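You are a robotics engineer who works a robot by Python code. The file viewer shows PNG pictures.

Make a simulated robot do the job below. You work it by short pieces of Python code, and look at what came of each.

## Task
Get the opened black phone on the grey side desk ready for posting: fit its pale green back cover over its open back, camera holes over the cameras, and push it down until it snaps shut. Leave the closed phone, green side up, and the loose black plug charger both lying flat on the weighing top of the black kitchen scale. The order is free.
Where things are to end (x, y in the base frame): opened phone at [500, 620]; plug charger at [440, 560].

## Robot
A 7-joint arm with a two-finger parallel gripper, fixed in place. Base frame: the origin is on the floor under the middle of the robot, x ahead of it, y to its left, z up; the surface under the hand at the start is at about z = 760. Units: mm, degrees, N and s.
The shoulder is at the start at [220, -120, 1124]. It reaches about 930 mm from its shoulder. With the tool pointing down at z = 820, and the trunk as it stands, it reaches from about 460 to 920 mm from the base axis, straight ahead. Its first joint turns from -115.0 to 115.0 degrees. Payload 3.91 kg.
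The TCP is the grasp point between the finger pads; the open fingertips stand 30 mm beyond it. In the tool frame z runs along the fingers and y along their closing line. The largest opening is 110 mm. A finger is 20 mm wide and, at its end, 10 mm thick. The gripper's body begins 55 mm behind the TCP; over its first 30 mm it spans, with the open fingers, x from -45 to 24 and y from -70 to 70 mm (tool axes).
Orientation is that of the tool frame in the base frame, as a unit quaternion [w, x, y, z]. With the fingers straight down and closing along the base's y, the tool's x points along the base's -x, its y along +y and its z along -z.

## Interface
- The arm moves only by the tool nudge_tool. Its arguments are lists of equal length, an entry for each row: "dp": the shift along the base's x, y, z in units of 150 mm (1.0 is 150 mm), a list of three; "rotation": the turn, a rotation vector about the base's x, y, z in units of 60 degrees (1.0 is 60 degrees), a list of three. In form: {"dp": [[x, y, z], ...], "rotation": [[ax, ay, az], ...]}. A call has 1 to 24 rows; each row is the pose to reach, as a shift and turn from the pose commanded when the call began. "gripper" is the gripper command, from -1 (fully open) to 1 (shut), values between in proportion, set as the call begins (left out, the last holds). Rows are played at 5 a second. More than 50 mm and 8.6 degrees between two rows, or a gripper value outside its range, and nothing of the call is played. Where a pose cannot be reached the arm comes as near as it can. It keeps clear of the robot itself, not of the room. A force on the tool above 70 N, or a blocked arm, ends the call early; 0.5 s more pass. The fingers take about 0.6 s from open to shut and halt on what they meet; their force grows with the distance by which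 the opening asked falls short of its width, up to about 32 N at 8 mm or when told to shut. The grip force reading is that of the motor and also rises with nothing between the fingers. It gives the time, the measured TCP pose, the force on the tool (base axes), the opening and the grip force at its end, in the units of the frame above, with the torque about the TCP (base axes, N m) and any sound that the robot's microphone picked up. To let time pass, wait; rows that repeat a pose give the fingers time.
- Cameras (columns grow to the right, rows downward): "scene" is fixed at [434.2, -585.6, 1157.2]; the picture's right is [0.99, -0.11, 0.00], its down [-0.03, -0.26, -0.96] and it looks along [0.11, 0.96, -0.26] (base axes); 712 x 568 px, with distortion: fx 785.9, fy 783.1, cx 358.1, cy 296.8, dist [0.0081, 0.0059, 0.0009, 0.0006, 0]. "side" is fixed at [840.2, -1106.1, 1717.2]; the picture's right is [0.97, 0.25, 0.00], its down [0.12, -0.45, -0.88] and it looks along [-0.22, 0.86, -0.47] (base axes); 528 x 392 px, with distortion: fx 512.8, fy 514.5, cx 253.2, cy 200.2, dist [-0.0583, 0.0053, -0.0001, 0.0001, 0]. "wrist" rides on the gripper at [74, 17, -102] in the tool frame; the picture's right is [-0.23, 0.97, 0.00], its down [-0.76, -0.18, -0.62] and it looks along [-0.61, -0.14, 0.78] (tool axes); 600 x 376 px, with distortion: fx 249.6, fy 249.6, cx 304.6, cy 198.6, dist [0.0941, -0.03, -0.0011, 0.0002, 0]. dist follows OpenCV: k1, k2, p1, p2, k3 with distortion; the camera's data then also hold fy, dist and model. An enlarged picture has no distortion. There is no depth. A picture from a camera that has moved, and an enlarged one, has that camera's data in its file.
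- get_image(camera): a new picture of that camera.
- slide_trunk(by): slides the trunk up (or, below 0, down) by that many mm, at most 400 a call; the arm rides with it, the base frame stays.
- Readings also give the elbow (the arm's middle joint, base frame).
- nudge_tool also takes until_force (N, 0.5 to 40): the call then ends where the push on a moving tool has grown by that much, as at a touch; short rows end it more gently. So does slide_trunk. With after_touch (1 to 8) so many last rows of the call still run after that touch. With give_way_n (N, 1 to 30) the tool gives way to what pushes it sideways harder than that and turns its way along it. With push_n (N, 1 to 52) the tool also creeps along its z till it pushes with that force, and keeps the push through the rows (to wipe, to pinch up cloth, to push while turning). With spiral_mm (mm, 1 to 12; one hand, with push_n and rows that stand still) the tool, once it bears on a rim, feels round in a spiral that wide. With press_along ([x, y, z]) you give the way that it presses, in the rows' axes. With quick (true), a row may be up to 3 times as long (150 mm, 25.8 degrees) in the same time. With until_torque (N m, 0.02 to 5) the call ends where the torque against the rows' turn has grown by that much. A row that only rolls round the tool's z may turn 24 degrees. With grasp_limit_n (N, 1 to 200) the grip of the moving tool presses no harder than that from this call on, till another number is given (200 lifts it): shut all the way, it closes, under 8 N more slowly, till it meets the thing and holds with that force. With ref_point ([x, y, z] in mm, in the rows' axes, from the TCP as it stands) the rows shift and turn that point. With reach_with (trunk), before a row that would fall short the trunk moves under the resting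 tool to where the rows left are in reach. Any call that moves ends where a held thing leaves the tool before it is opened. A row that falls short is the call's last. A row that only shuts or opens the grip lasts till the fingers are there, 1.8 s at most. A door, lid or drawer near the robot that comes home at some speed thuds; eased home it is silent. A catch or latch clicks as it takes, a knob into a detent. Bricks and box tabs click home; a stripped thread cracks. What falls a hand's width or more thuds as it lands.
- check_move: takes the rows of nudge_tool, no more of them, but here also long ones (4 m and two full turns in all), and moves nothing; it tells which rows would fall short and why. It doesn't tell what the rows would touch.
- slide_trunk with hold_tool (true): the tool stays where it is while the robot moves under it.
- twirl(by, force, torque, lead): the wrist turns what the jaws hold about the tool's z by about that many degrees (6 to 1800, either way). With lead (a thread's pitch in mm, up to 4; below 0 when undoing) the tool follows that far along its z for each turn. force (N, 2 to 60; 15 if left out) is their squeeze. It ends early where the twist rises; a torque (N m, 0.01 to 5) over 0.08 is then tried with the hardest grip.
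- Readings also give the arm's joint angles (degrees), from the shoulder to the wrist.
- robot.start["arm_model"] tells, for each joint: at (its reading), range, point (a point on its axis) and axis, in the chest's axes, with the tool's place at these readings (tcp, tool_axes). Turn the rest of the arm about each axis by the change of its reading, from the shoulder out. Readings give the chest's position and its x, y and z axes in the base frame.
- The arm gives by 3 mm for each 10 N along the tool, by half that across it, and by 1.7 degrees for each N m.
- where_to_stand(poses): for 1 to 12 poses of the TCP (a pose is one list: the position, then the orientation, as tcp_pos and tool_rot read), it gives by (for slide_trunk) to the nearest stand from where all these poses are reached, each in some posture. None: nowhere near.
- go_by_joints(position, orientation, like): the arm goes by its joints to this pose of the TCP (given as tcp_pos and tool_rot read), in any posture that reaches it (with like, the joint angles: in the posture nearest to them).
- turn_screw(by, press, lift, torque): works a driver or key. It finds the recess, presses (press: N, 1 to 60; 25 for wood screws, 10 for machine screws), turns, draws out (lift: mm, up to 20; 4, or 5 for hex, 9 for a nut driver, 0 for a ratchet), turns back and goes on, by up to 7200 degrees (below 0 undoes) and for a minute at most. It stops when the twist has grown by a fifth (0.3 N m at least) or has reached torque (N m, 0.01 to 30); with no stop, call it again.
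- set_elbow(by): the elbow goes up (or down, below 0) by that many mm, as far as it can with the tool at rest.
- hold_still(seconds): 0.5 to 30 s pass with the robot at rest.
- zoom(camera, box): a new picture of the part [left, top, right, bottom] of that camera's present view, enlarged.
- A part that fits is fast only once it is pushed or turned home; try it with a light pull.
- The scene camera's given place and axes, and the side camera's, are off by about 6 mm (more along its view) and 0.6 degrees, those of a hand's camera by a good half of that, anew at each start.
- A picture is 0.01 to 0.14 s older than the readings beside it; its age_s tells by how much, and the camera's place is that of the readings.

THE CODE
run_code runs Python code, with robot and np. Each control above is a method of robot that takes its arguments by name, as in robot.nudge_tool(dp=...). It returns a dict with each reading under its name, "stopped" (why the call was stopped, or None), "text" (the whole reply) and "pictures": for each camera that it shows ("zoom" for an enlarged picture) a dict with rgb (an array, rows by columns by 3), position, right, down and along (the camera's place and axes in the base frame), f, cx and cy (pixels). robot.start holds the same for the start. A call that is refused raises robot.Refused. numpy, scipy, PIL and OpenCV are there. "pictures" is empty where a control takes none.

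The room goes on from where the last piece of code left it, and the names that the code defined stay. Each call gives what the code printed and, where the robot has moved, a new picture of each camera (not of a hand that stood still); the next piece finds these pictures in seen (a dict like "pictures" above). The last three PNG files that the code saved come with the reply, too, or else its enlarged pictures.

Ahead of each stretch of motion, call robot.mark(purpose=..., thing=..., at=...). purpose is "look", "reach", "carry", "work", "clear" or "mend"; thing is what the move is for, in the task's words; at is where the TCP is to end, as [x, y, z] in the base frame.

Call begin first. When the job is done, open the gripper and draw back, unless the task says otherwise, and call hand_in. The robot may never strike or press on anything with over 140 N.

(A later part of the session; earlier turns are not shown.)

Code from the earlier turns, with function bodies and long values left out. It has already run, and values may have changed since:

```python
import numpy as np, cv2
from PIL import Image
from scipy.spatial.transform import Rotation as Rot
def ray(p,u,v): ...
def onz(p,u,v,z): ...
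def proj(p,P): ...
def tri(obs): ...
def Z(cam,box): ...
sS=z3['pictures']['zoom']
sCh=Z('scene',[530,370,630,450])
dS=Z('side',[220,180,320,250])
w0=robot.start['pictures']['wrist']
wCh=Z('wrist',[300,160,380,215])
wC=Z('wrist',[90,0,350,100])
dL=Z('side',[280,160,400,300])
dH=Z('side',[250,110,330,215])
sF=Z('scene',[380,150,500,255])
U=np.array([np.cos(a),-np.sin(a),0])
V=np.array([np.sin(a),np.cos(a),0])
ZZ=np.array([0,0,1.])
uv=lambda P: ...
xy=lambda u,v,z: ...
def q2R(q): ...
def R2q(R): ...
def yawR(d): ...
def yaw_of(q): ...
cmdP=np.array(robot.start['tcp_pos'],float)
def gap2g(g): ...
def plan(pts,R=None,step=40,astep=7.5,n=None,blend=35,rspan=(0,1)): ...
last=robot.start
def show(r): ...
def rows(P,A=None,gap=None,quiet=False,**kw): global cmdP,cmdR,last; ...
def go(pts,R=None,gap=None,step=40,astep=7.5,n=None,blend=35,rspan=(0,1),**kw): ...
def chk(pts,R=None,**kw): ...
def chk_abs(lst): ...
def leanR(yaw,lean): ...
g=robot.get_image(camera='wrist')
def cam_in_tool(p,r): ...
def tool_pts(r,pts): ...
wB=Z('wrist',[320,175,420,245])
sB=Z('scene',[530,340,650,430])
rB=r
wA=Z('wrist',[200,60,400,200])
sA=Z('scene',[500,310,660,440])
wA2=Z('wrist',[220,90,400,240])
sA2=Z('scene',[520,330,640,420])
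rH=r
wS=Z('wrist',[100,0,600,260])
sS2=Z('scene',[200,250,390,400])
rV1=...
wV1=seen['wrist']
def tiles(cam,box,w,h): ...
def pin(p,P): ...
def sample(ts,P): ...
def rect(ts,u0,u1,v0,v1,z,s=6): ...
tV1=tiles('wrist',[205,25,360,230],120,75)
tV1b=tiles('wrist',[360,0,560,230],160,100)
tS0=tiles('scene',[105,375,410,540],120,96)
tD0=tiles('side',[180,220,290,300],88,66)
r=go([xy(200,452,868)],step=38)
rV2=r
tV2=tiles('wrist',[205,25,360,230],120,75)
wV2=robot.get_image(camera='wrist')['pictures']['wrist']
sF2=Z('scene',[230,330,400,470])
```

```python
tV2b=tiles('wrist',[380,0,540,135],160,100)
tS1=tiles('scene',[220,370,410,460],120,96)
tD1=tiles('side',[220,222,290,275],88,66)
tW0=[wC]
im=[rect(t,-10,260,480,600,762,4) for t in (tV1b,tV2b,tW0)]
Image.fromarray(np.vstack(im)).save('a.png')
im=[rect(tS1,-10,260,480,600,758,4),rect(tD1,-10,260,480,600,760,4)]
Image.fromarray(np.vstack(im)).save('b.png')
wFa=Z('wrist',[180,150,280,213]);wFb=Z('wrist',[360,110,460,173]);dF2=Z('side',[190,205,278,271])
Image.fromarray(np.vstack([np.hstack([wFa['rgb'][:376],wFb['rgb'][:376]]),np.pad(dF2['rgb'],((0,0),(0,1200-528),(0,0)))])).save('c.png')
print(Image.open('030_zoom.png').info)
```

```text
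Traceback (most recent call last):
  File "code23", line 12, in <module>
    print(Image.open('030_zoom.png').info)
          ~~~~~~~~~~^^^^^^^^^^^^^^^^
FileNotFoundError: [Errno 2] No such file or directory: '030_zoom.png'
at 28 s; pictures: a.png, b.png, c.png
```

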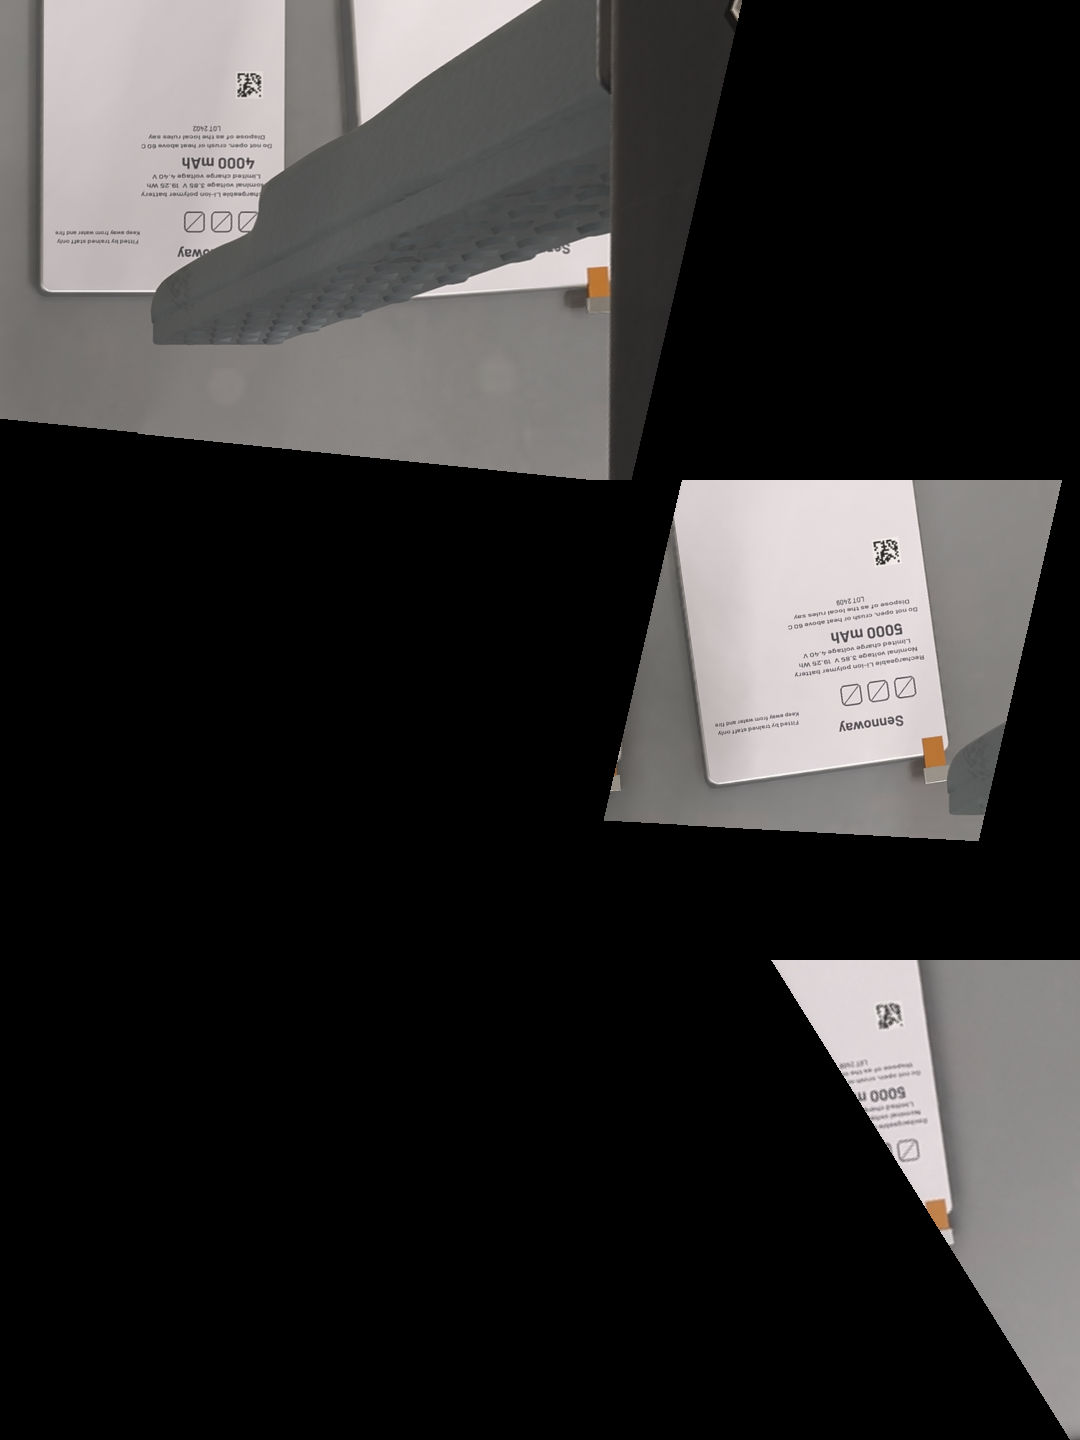

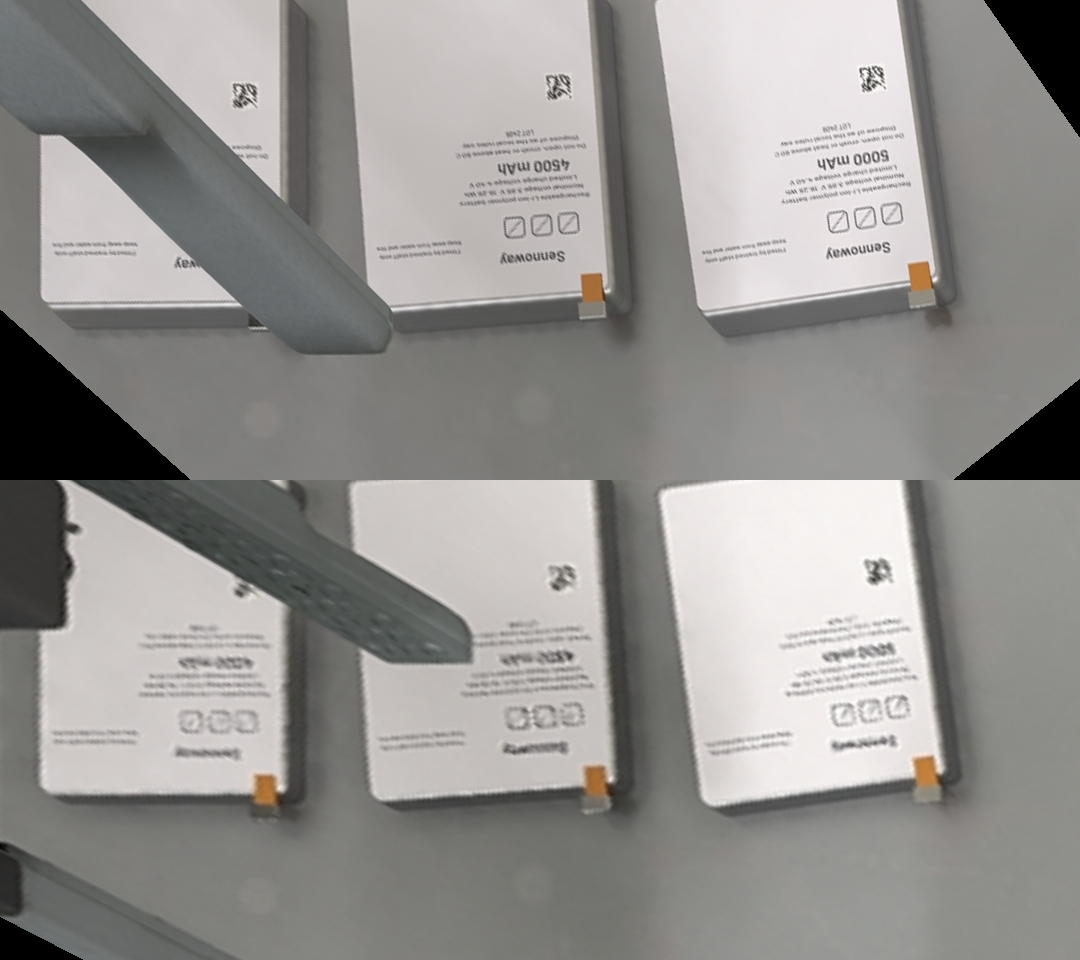

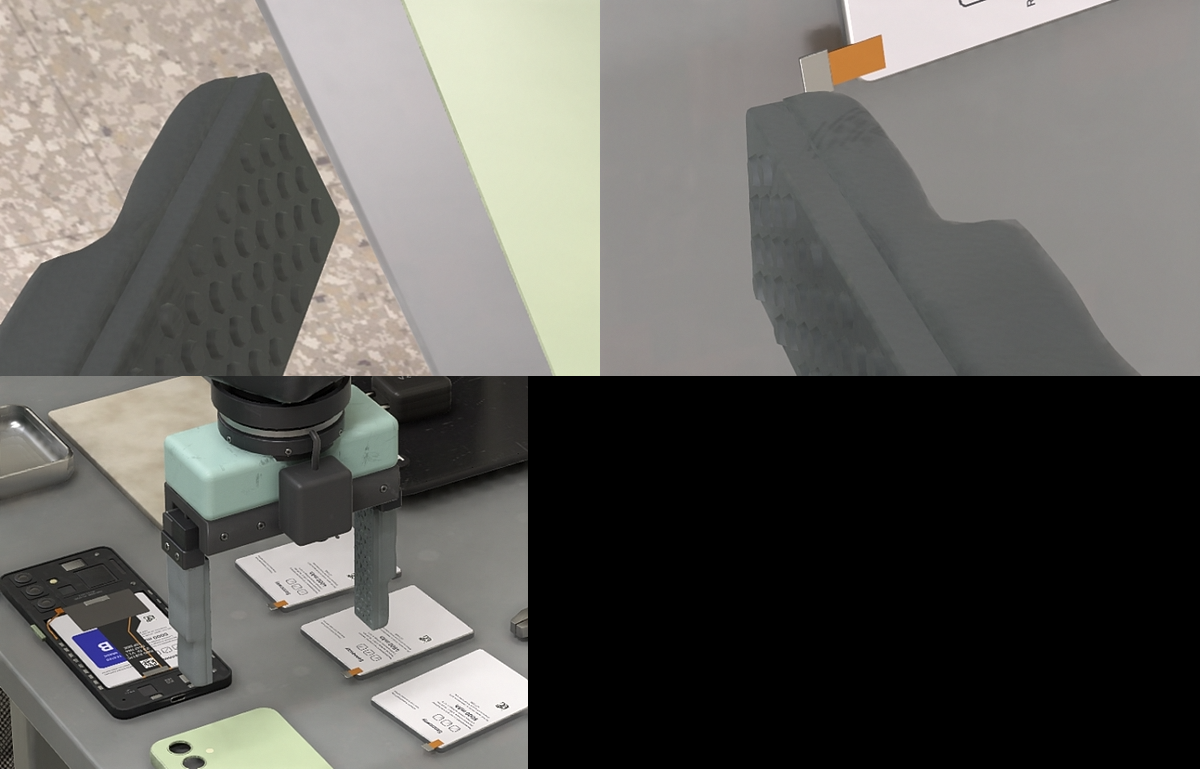

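```python
from scipy.optimize import least_squares
def camT(p):
    M=np.stack([p['right'],p['down'],p['along']],1); u_,_,vt=np.linalg.svd(M)
    return np.array(p['position'],float),Rot.from_matrix(u_@vt)
w1=dict(wA); w1.update({k:g['pictures']['wrist'][k] for k in('position','right','down','along')})
prs=[(w0,robot.start),(wB,rB),(wS,rH),(wV1,rV1),(wV2,rV2)]
hp=[];hr=[]
for p,r_ in prs:
    t,R=camT(p);Rt=q2R(r_['tool_rot']); hp.append(Rt.inv().apply(t-np.array(r_['tcp_pos'])));hr.append((Rt.inv()*R).as_quat())
print(np.array(hp)); HP=np.mean(hp,0);HR=Rot.from_quat(hr).mean()
print([np.degrees((Rot.from_quat(q)*HR.inv()).as_rotvec()) for q in hr])
SH={0:w0,1:w1,2:wB,3:wA,4:wA2,5:wS,6:wV1,7:wV2}; GAP={0:110,7:93.9}
def toolT(p):
    t,R=camT(p);Rt=R*HR.inv();return t-Rt.apply(HP),Rt
FIX={'s':robot.start['pictures']['scene'],'d':robot.start['pictures']['side']}
OBS=[]
def ob(cam,shot,pt,p,x,y,sig):
    o,d=ray(p,x,y); OBS.append((cam,shot,pt,camT(p)[1].inv().apply(d),sig))
def obr(cam,shot,pt,x,y,u0,v1,z,s,sig):
    p=SH[shot] if cam=='w' else FIX[cam]
    d=xy(u0+x/s,v1-y/s,z)-p['position'];d/=np.linalg.norm(d); OBS.append((cam,shot,pt,camT(p)[1].inv().apply(d),sig))
for n,a_,b_,c_,d_ in [('pin1',(322,49),(200,106),(208,336),(263,307)),('pin2',(250,66),(156,159),(313,367),(273,316)),('txt',(318,209),(305,232),(366,212),(296,291))]:
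    ob('w',1,n,w1,*a_,.5);ob('w',0,n,wCh,*b_,.6);ob('s',0,n,sCh,*c_,.5);ob('d',0,n,dL,*d_,1.2)
for n,a_,b_,c_,d_ in [('qpin1',(401,117),(313,24),(297,60),(235,361)),('qpin2',(259,129),(220,47),(193,84),(309,389))]:
    ob('w',2,n,wB,*a_,.5);ob('w',3,n,wA,*b_,.5);ob('w',4,n,wA2,*c_,.5);ob('s',4,n,sA2,*d_,.5)
ob('w',3,'qtxt',wA,311,202,.5);ob('w',4,'qtxt',wA2,292,224,.5);ob('s',4,'qtxt',sA2,376,281,.5)
for i,(a_,b_,c_) in enumerate([((284,15),(120,323),(114,175)),((116,71),(227,354),(157,209)),((152,118),(270,340),(185,202)),((294,76),(164,309),(141,166))]):
    ob('w',5,f'disp{i}',wS,*a_,.4);ob('s',0,f'disp{i}',sS,*b_,.5);ob('d',0,f'disp{i}',dS,*c_,1)
for n,a_,b_,c_ in [('scr1',(71.5,186),(91,163),(56,114)),('scr2',(307,162),(328,138),(176,102)),('scr3',(928,175),(950,144),(489,107)),('pflash',(153,391),(180,373),(99,219)),('qr1',(536,213),(558,188),(291,129)),('qr2',(783,340),(800,309),(414,191)),('B',(615,420),(638,396),(332,232)),('mic',(923,503),(954,481),None)]:
    obr('w',6,n,*a_,-55,490,766,6,.25);obr('s',6,n,*b_,-55,480,762,6,.25)
    if c_: obr('d',6,n,*c_,-60,490,764,3,.6)
for n,a_,b_,c_ in [('h1',(111,475),(145,436.5),(658,257)),('h2',(205.5,475),(240.5,436),(706,257)),('h3',(300,475),(336,435.5),(755,257)),('cflash',(173.5,402),(207.5,362),(691,220)),('logo',(857,338),(893,291),(1035,186))]:
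    obr('w',7,n,*a_,143,490,766,6,.25);obr('s',6,n,*b_,135,480,762,6,.25);obr('d',6,n,*c_,-60,490,764,3,.6)
B=lambda cam,shot,n,x,y,z,sg:obr(cam,shot,n,x,y%480,-10,600,z,4,sg)
B('w',6,'b1qr',249,85,762,.3);B('s',7,'b1qr',245,95,758,.3)
B('w',6,'b2tab',598,267.5,762,.4);B('s',7,'b2tab',591,274,758,.3);B('d',7,'b2tab',594.5,767,760,.6)
B('w',7,'b3qr',886,552,762,.3);B('w',0,'b3qr',888.5,1015.5,762,.4);B('s',7,'b3qr',872.5,78,758,.3);B('d',7,'b3qr',878,571,760,.6)
B('w',7,'b3sq',905,687,762,.3);B('w',0,'b3sq',908,1150,762,.4);B('s',7,'b3sq',891.5,213,758,.3);B('d',7,'b3sq',897,706,760,.6)
B('w',7,'b3tab',931.5,737.5,762,.3);B('w',0,'b3tab',934.5,1200.5,762,.4);B('s',7,'b3tab',918,263.5,758,.3);B('d',7,'b3tab',923.5,757,760,.6)
B('w',6,'spot1',226,384,762,.8);B('s',7,'spot1',262,418,758,.8);B('d',7,'spot1',258,894,760,1)
B('w',6,'spot2',496,374,762,.8);B('s',7,'spot2',532,405,758,.8);B('d',7,'spot2',532,884,760,1)
# points on the tool
Wn=wV2
for n,q in zip(['Ta','Tb','Tc','Td'],[(124,286),(193,274),(376,247),(468,236)]): ob('w',7,n,Wn,*q,.4)
for sh,p,qs in [(1,sA,[(461,34),(380,19),None,None]),(2,sB,[(472,180),(367,156),(124,102),None]),(3,sA,[(389,92),(324,76),(174,37),(115,22)]),(4,sA2,[(421,184),(333,159),(132,102),(53,80)]),(5,sS2,[(226,198),(189,188),(102,164),(69,155)])]:
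    for n,q in zip(['Ta','Tb','Tc','Td'],qs):
        if q: ob('s',sh,n,p,*q,.4)
for n,a_,b_,c_,d_ in [('Fa',(368,118),(254,285),(88,63),(167,169)),('Fb',(426,117),(266,284),(120,72),(177,180))]:
    ob('s',0,n,sF,*a_,.3);ob('d',0,n,dH,*b_,.9);ob('s',7,n,sF2,*c_,.3);ob('d',7,n,dF2,*d_,.8)
h=93.9/2
KN={'K1':[10,-h,30],'K2':[-10,-h,30],'K3':[10,h,30],'K4':[0,55,30],'K5':[0,h,30]}
ob('w',7,'K1',wFa,271,71,.6);ob('w',7,'K2',wFa,341,222,.6);ob('w',7,'K3',wFb,145,106,.6)
ob('s',0,'K4',sF,257,418,.6);ob('s',7,'K5',sF2,413,241,.6)
def bundle():
    global PT,CAM,TS
    names=sorted({o[2] for o in OBS if o[2] not in KN}); shots_=sorted(SH)
    nomS={k:toolT(SH[k]) for k in shots_}; nomF={k:camT(FIX[k]) for k in FIX}
    def unpack(x):
        C={}
        for i,k in enumerate('sd'): C[k]=(nomF[k][0]+x[6*i:6*i+3],Rot.from_rotvec(x[6*i+3:6*i+6],degrees=True)*nomF[k][1])
        C['h']=(HP+x[12:15],Rot.from_rotvec(x[15:18],degrees=True)*HR)
        T={k:(nomS[k][0]+x[18+6*i:21+6*i],Rot.from_rotvec(x[21+6*i:24+6*i],degrees=True)*nomS[k][1]) for i,k in enumerate(shots_)}
        o=18+6*len(shots_); return C,T,{n:x[o+3*i:o+3*i+3] for i,n in enumerate(names)}
    def res(x):
        C,T,Pn=unpack(x); out=[]
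        Cm={k:(v[0],v[1].as_matrix()) for k,v in C.items()};Tm={k:(v[0],v[1].as_matrix()) for k,v in T.items()}
        for cam,sh,n,d,sg in OBS:
            tt,Rt=Tm[sh]
            X=np.array(KN[n],float) if n in KN else Pn[n]
            if n[0]=='F': X=X-[0,GAP[sh]/2,0]
            if n[0] in 'TFK': X=tt+Rt@X
            if cam=='w': t=tt+Rt@Cm['h'][0];R=Rt@Cm['h'][1]
            else: t,R=Cm[cam]
            out.append(np.cross(R.T@(X-t),d)/sg)
        pr=np.r_[[5]*3,[.5]*3,[5]*3,[.5]*3,[3]*3,[.3]*3,([.4]*3+[.12]*3)*len(shots_)]
        return np.r_[np.concatenate(out),x[:len(pr)]/pr]
    x0=np.r_[np.zeros(18+6*len(shots_)),np.concatenate([[0,0,-50] if n[0] in 'TF' else [500,300,765] for n in names])]
    s=least_squares(res,x0,x_scale='jac'); CAM,TS,PT=unpack(s.x)
    print('cost',2*s.cost,'dof',2*len(OBS)-3*len(names)); print(s.x[:18+6*len(shots_)].reshape(-1,6))
    e=np.linalg.norm(s.fun[:3*len(OBS)].reshape(-1,3),axis=1)
    print([(OBS[i][:3],round(e[i],1)) for i in np.argsort(-e)[:6]])
    for n in names: print(n,PT[n] if n[0] in 'TF' else uv(PT[n]))
bundle()
```

```text
[[  73.6    16.7  -101.75]
 [  72.72   17.14 -103.49]
 [  73.05   16.25 -102.2 ]
 [  73.99   17.53 -102.09]
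 [  73.72   17.65 -102.77]]
[array([ 0.04, -0.07, -0.01]), array([-0.  ,  0.11, -0.09]), array([ 0.07, -0.09, -0.  ]), array([0.01, 0.17, 0.01]), array([-0.12, -0.13,  0.09])]
cost 50.05531980500792 dof 152
[[ 0.15 -2.41  3.41  0.21  0.2  -0.25]
 [ 0.2  -1.8  -1.3   0.23 -0.01 -0.18]
 [ 1.89  1.58 -3.44  0.15  0.32  0.07]
 [ 0.06 -0.16  0.01 -0.01  0.04 -0.07]
 [-0.29  0.1  -0.33  0.05  0.04  0.  ]
 [ 0.17 -0.21 -0.17 -0.02  0.02  0.03]
 [ 0.33  0.36  0.71 -0.01 -0.01 -0.01]
 [-0.33 -0.05 -0.   -0.03 -0.01 -0.02]
 [-0.16 -0.1  -0.32  0.03  0.01  0.  ]
 [ 0.39  0.03  0.09 -0.01 -0.08  0.03]
 [-0.17  0.05 -0.01 -0.02  0.09 -0.03]]
[(('d', 0, 'Fb'), np.float64(1.9)), (('s', 7, 'K5'), np.float64(1.8)), (('w', 7, 'K3'), np.float64(1.4)), (('d', 0, 'disp3'), np.float64(1.2)), (('d', 0, 'pin2'), np.float64(1.2)), (('w', 7, 'K2'), np.float64(1.1))]
B [ 47.05 420.35 765.09]
Fa [  5.16 -16.21 -48.57]
Fb [ -5.62 -16.28 -48.67]
Ta [ 23.89 -45.94 -63.56]
Tb [ 23.97 -25.13 -63.64]
Tc [ 24.29  24.84 -64.32]
Td [ 24.17  45.43 -64.41]
b1qr [ 50.7  580.96 762.89]
b2tab [138.23 534.74 763.  ]
b3qr [209.11 583.58 762.69]
b3sq [213.87 549.6  762.73]
b3tab [220.53 536.84 762.74]
cflash [169.17 423.01 766.39]
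disp0 [-114.37  645.45  777.85]
disp1 [-55.08 645.81 777.43]
disp2 [-54.87 669.71 777.08]
disp3 [-114.72  669.56  777.58]
h1 [158.58 410.63 766.43]
h2 [174.57 410.63 766.36]
h3 [190.56 410.63 766.26]
logo [284.35 433.81 766.21]
mic [ 99.66 406.14 764.54]
pflash [-31.24 425.28 764.88]
pin1 [366.89 731.56 769.8 ]
pin2 [386.02 731.12 769.66]
qpin1 [327.48 818.45 770.95]
qpin2 [346.25 815.95 770.18]
qr1 [ 33.62 455.45 765.12]
qr2 [ 75.23 434.03 765.49]
qtxt [343.83 856.47 782.73]
scr1 [-45.2  460.18 765.37]
scr2 [ -5.21 464.2  765.2 ]
scr3 [100.07 462.02 765.08]
spot1 [ 47.42 506.41 758.53]
spot2 [116.59 508.78 758.57]
txt [377.51 770.77 782.73]
at 28 s; pictures: none, as the robot has not moved
```

```python
def cor(p,cam,shot=None):
    q=dict(p)
    if cam=='w':
        tt,Rt=TS[shot] if shot is not None else toolT(p)
        t=tt+Rt.apply(CAM['h'][0]);R=Rt*CAM['h'][1]
    else: t,R=CAM[cam]
    M=R.as_matrix(); q.update(position=t,right=M[:,0],down=M[:,1],along=M[:,2]); return q
def cs(ts,cam,shot=None): return [cor(p,cam,shot) for p in ts]
Image.fromarray(np.vstack([rect(cs(tV1,'w',6),-65,135,380,480,766.3),rect(cs(tS0,'s'),-65,135,380,480,766.3)])).save('a.png')
Image.fromarray(np.vstack([rect(cs(tV2,'w',7),135,335,380,480,766.3),rect(cs(tS0,'s'),135,335,380,480,766.3)])).save('b.png')
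Image.fromarray(np.vstack([Z('scene',[112,385,232,481])['rgb'],Z('scene',[170,400,290,496])['rgb']])).save('c.png')
print(uv(CAM['s'][0]),uv(cor(wV1,'w',6)['position']),uv(cor(wV2,'w',7)['position']))
```

```text
[ 722.91 -108.65 1160.61] [-74.35 469.78 975.08] [123.65 471.61 974.98]
at 28 s; pictures: a.png, b.png, c.png
```

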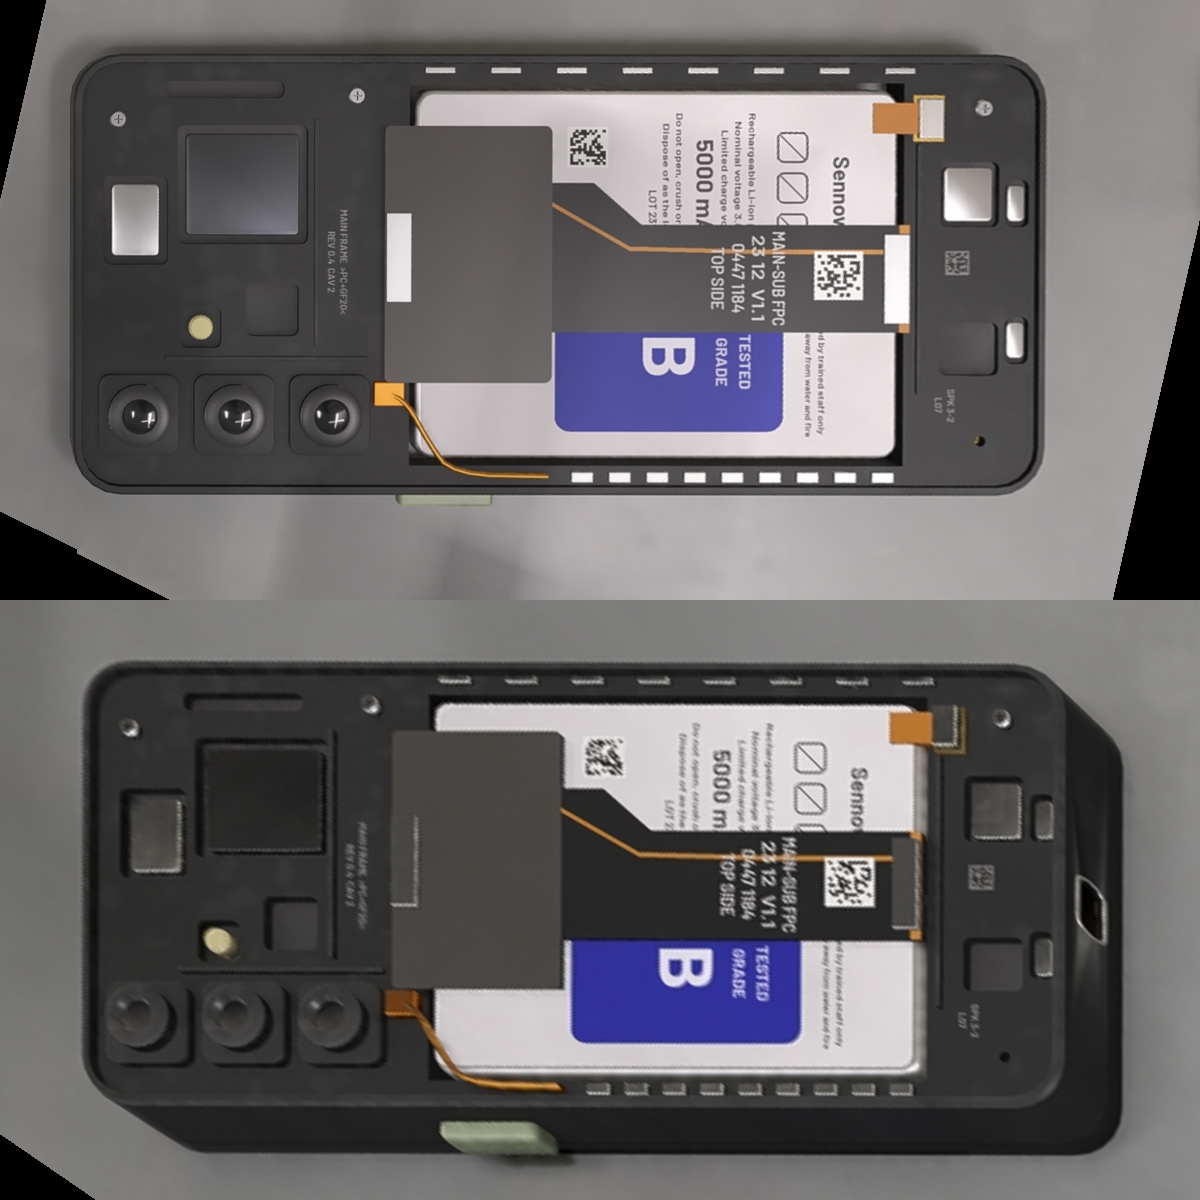

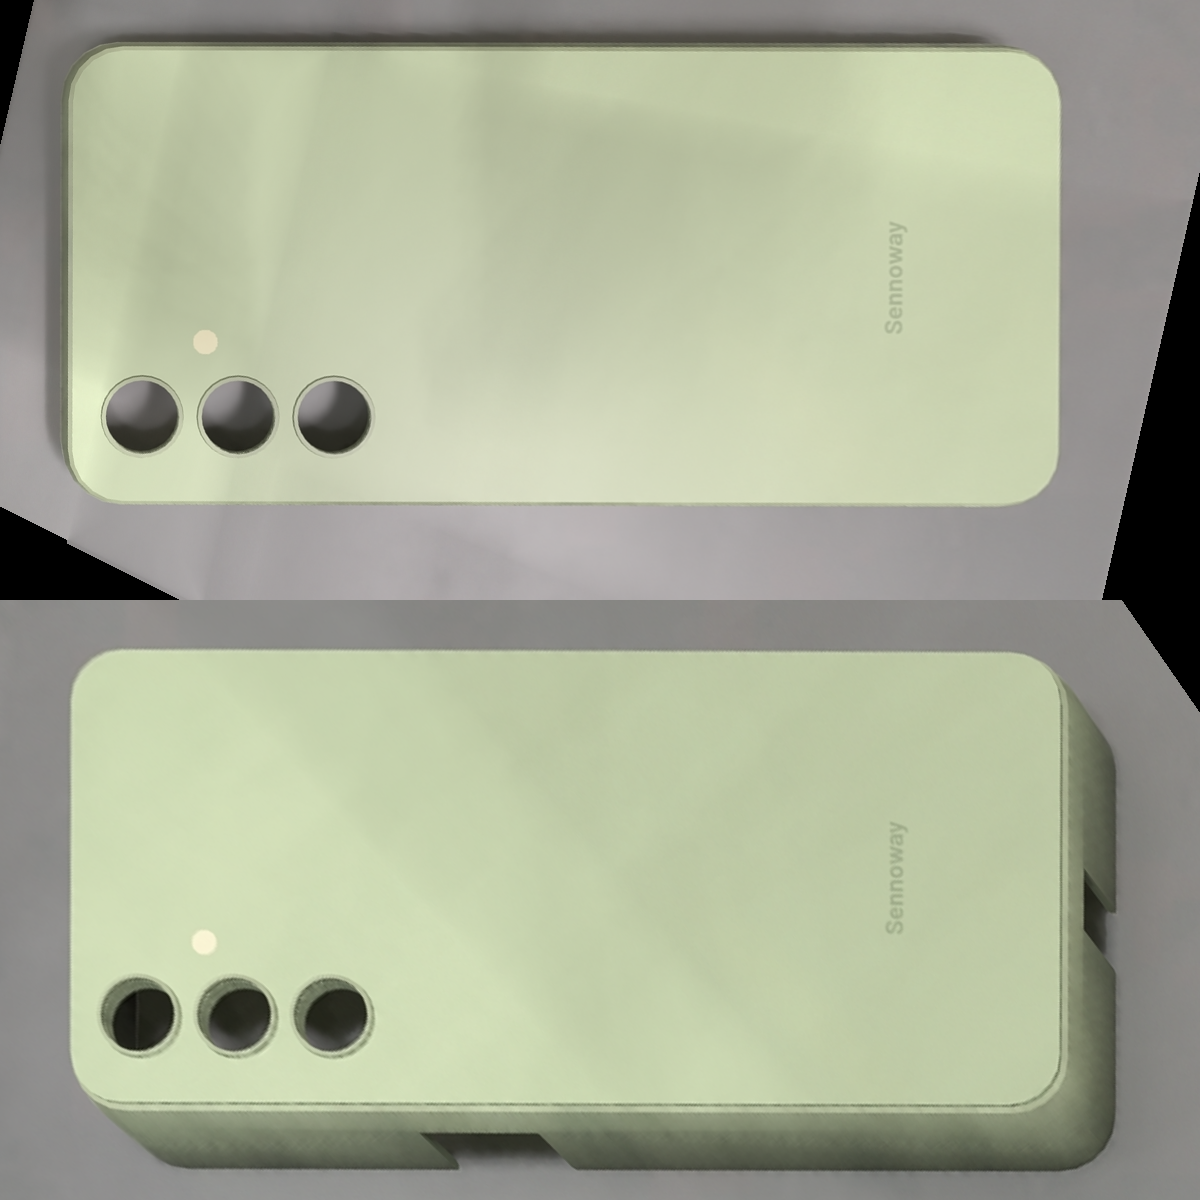

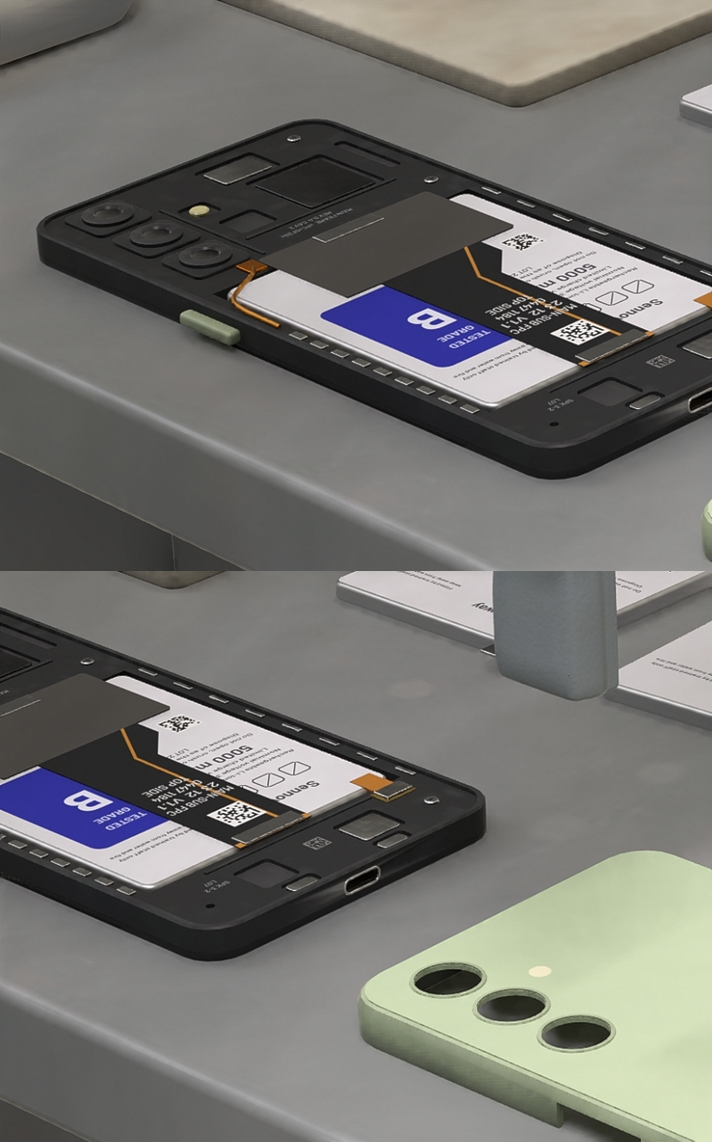

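```python
gV=xy(229.3,434.3,790.4)
robot.mark(purpose='reach',thing='pale green back cover',at=gV.tolist())
r=go([gV+ZZ*28,gV],yawR(-45.25),step=20,blend=25)
sG=Z('scene',[225,420,405,545]); wG=Z('wrist',[150,0,450,230])
```

```text
time: 29.4
tcp_pos: [467.7, 144.9, 791.9]
tool_rot: [-0.002, 0.381, 0.925, 0.001]
contact_force: [0.1, -0.2, -0.4]
wrist_torque: [-0.01, 0.03, 0.0]
finger_gap: 93.9
grasp_force: 0.0
joint angles: [-46.3, 50.7, 0.6, 128.5, -21.6, 0.7, 113.1]
elbow: [442.2, 111.7, 1338.1]
joints allow a turn about the tool's z of: [240.0, -350.0]
trunk travel left (down, up): [-699.0, 291.0]
chest position: [220.9, 0.4, 1123.3]
chest axes: [[1.0, 0.0, -0.0009], [0.0, 1.0, 0.0], [0.0009, 0.0, 1.0]]
uv [228.25 433.17 791.9 ] ypr [-44.77   0.26   0.02] cmd [469.24 144.96 790.4 ] [229.3 434.3 790.4]
at 29 s; pictures: scene, wrist, side, 116_zoom.png, 117_zoom.png
```

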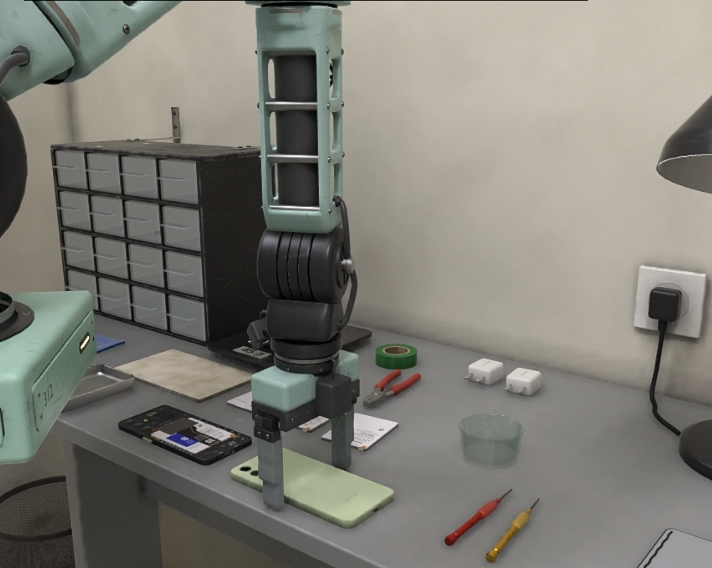

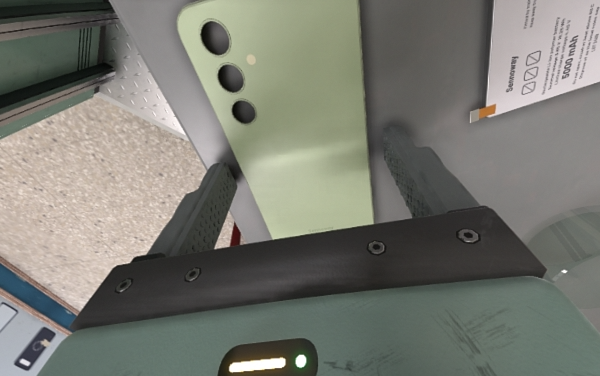

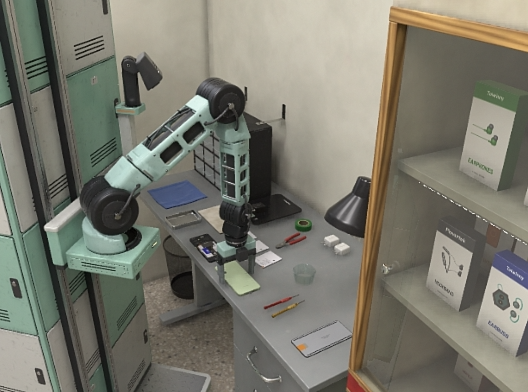

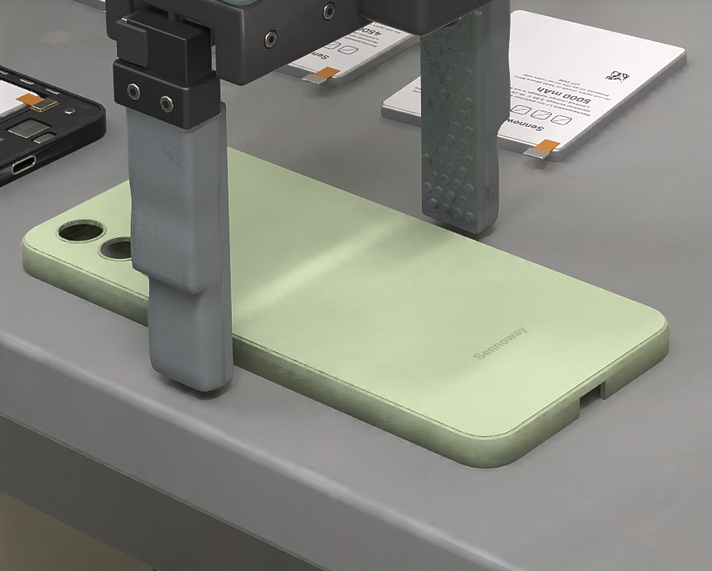

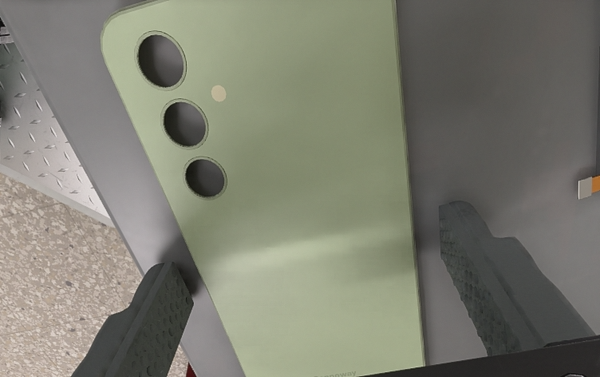

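```python
r=rows([[0,0,0]],gap=0,grasp_limit_n=16); rG=r
tG=tiles('wrist',[170,0,400,230],160,100)
tSG=tiles('scene',[220,420,410,540],120,96)
Image.fromarray(np.vstack([rect(cs(tG,'w'),135,335,380,480,766.3),rect(cs(tSG,'s'),135,335,370,480,766.3)])).save('a.png')
sG2=Z('scene',[225,440,345,536]);Image.fromarray(sG2['rgb']).save('b.png')
t_,R_=toolT(tG[0]);print(uv(t_),yaw_of(R2q(R_)))
```

```text
time: 30.8
tcp_pos: [467.1, 145.5, 792.0]
tool_rot: [-0.002, 0.382, 0.924, 0.0]
contact_force: [0.3, -0.5, 1.5]
mean force: [-0.04, 0.01, 0.08]
wrist_torque: [-0.08, -0.17, 0.01]
finger_gap: 77.3
grasp_force: 15.6
joint angles: [-46.2, 50.8, 0.8, 128.4, -21.5, 0.9, 113.1]
elbow: [439.9, 111.0, 1336.8]
joints allow a turn about the tool's z of: [240.0, -350.0]
trunk travel left (down, up): [-699.0, 291.0]
chest position: [220.8, 0.4, 1123.4]
chest axes: [[1.0, 0.0, -0.0008], [0.0, 1.0, 0.0], [0.0008, 0.0, 1.0]]
uv [227.41 433.17 792.  ] ypr [-44.92   0.21  -0.09] cmd [469.24 144.96 790.4 ] [229.3 434.3 790.4]
[226.37 434.16 791.91] [-44.89   0.25   0.01]
at 31 s; pictures: scene, wrist, side, a.png, b.png
```

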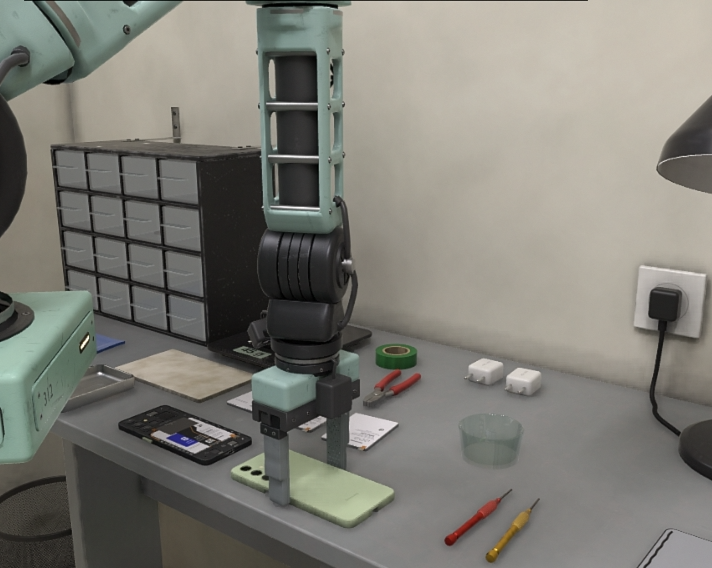

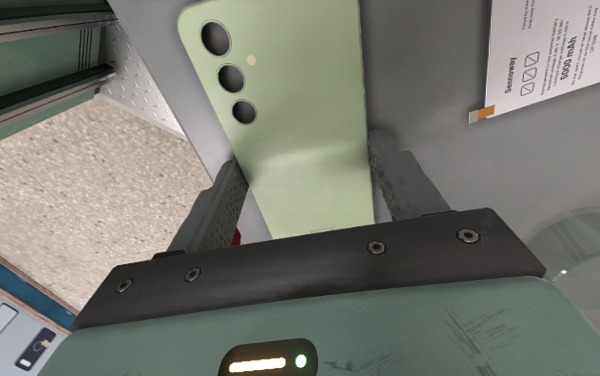

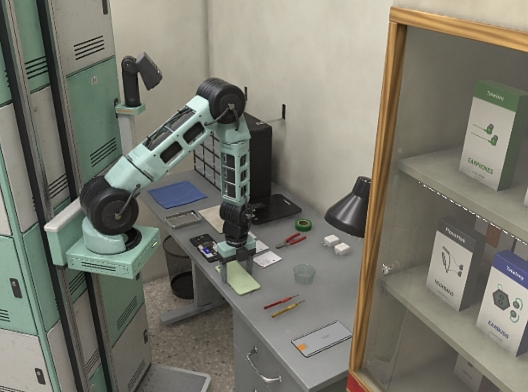

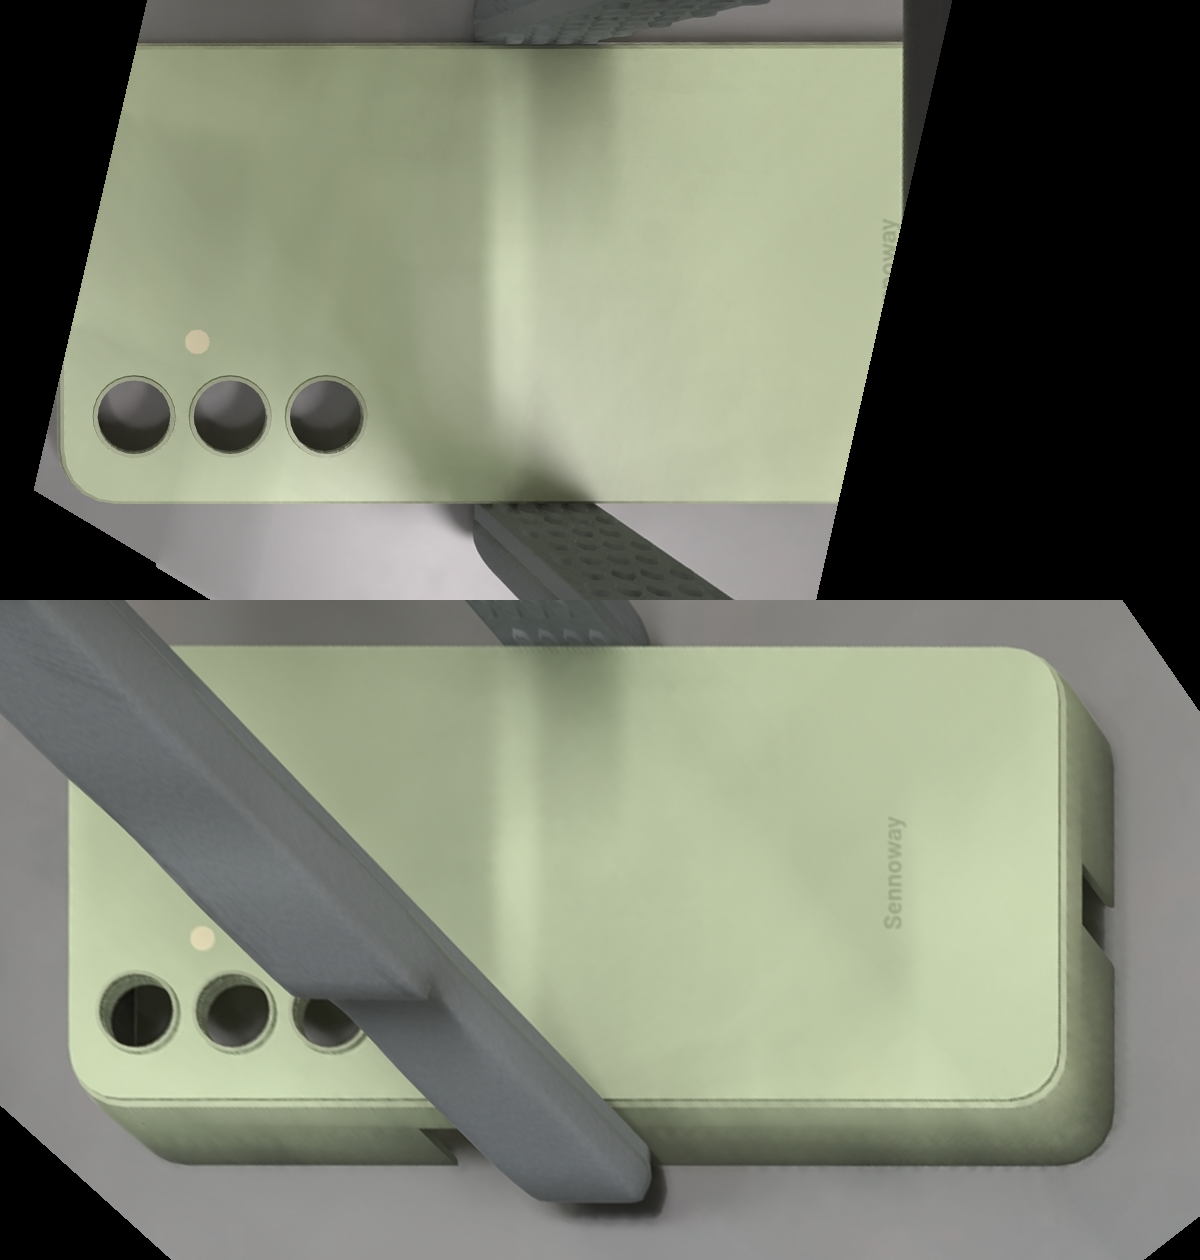

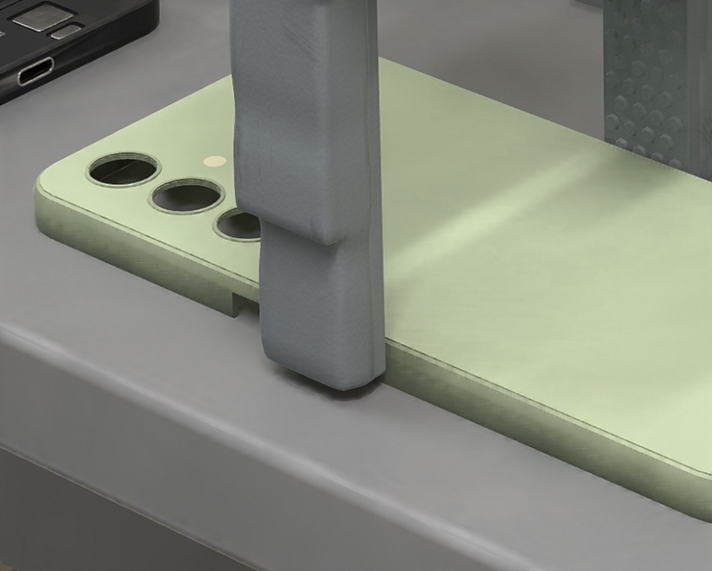

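```python
hv=xy(28.0,434.6,801.5)
robot.mark(purpose='carry',thing='pale green back cover',at=xy(27.5,434.3,793).tolist())
r=go([cmdP+ZZ*36,hv+ZZ*26,hv],yawR(-45.2),step=24,blend=25); rA=r
def look_align():
    global tA,tSA,tDA
    tA=tiles('wrist',[170,0,400,230],160,100)
    tSA=tiles('scene',[105,385,270,480],120,96)
    tDA=[Z('side',[165,210,253,276])]
    t_,R_=toolT(tA[0]);print('tool by cam',uv(t_),yaw_of(R2q(R_)))
    Image.fromarray(np.vstack([tSA[0]['rgb'],tSA[-1]['rgb']])).save('a.png')
    global wH
    wH=Z('wrist',[150,5,330,135]); 
    zt=766.3+last['tcp_pos'][2]-792
    Image.fromarray(np.vstack([rect(cs([wH],'w'),-60,10,390,435,zt,15)])).save('b.png')
    Image.fromarray(np.vstack([rect(cs(tA,'w'),-65,135,380,480,zt),rect(cs(tSA,'s'),-65,135+0,360,480,zt)])).save('c.png')
    print('zt',zt)
look_align()
```

```text
time: 34.5
tcp_pos: [324.1, 287.7, 802.6]
tool_rot: [-0.002, 0.382, 0.924, 0.0]
contact_force: [-0.1, 0.1, 0.2]
wrist_torque: [-0.01, 0.0, -0.02]
finger_gap: 77.3
grasp_force: 15.2
joint angles: [-72.8, 51.3, 3.2, 118.2, -11.9, 10.7, 131.4]
elbow: [312.7, 189.0, 1334.5]
joints allow a turn about the tool's z of: [50.0, -360.0]
trunk travel left (down, up): [-699.0, 291.0]
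chest position: [221.3, 0.7, 1124.1]
chest axes: [[1.0, 0.0, -0.0006], [0.0, 1.0, -0.0002], [0.0006, 0.0002, 1.0]]
uv [ 25.74 432.61 802.6 ] ypr [-44.92   0.21  -0.09] cmd [327.11 287.51 801.5 ] [ 28.  434.6 801.5]
tool by cam [ 26.79 434.37 802.43] [-44.94   0.26  -0.08]
zt 776.9000000000001
at 35 s; pictures: scene, wrist, side, a.png, b.png, c.png
```

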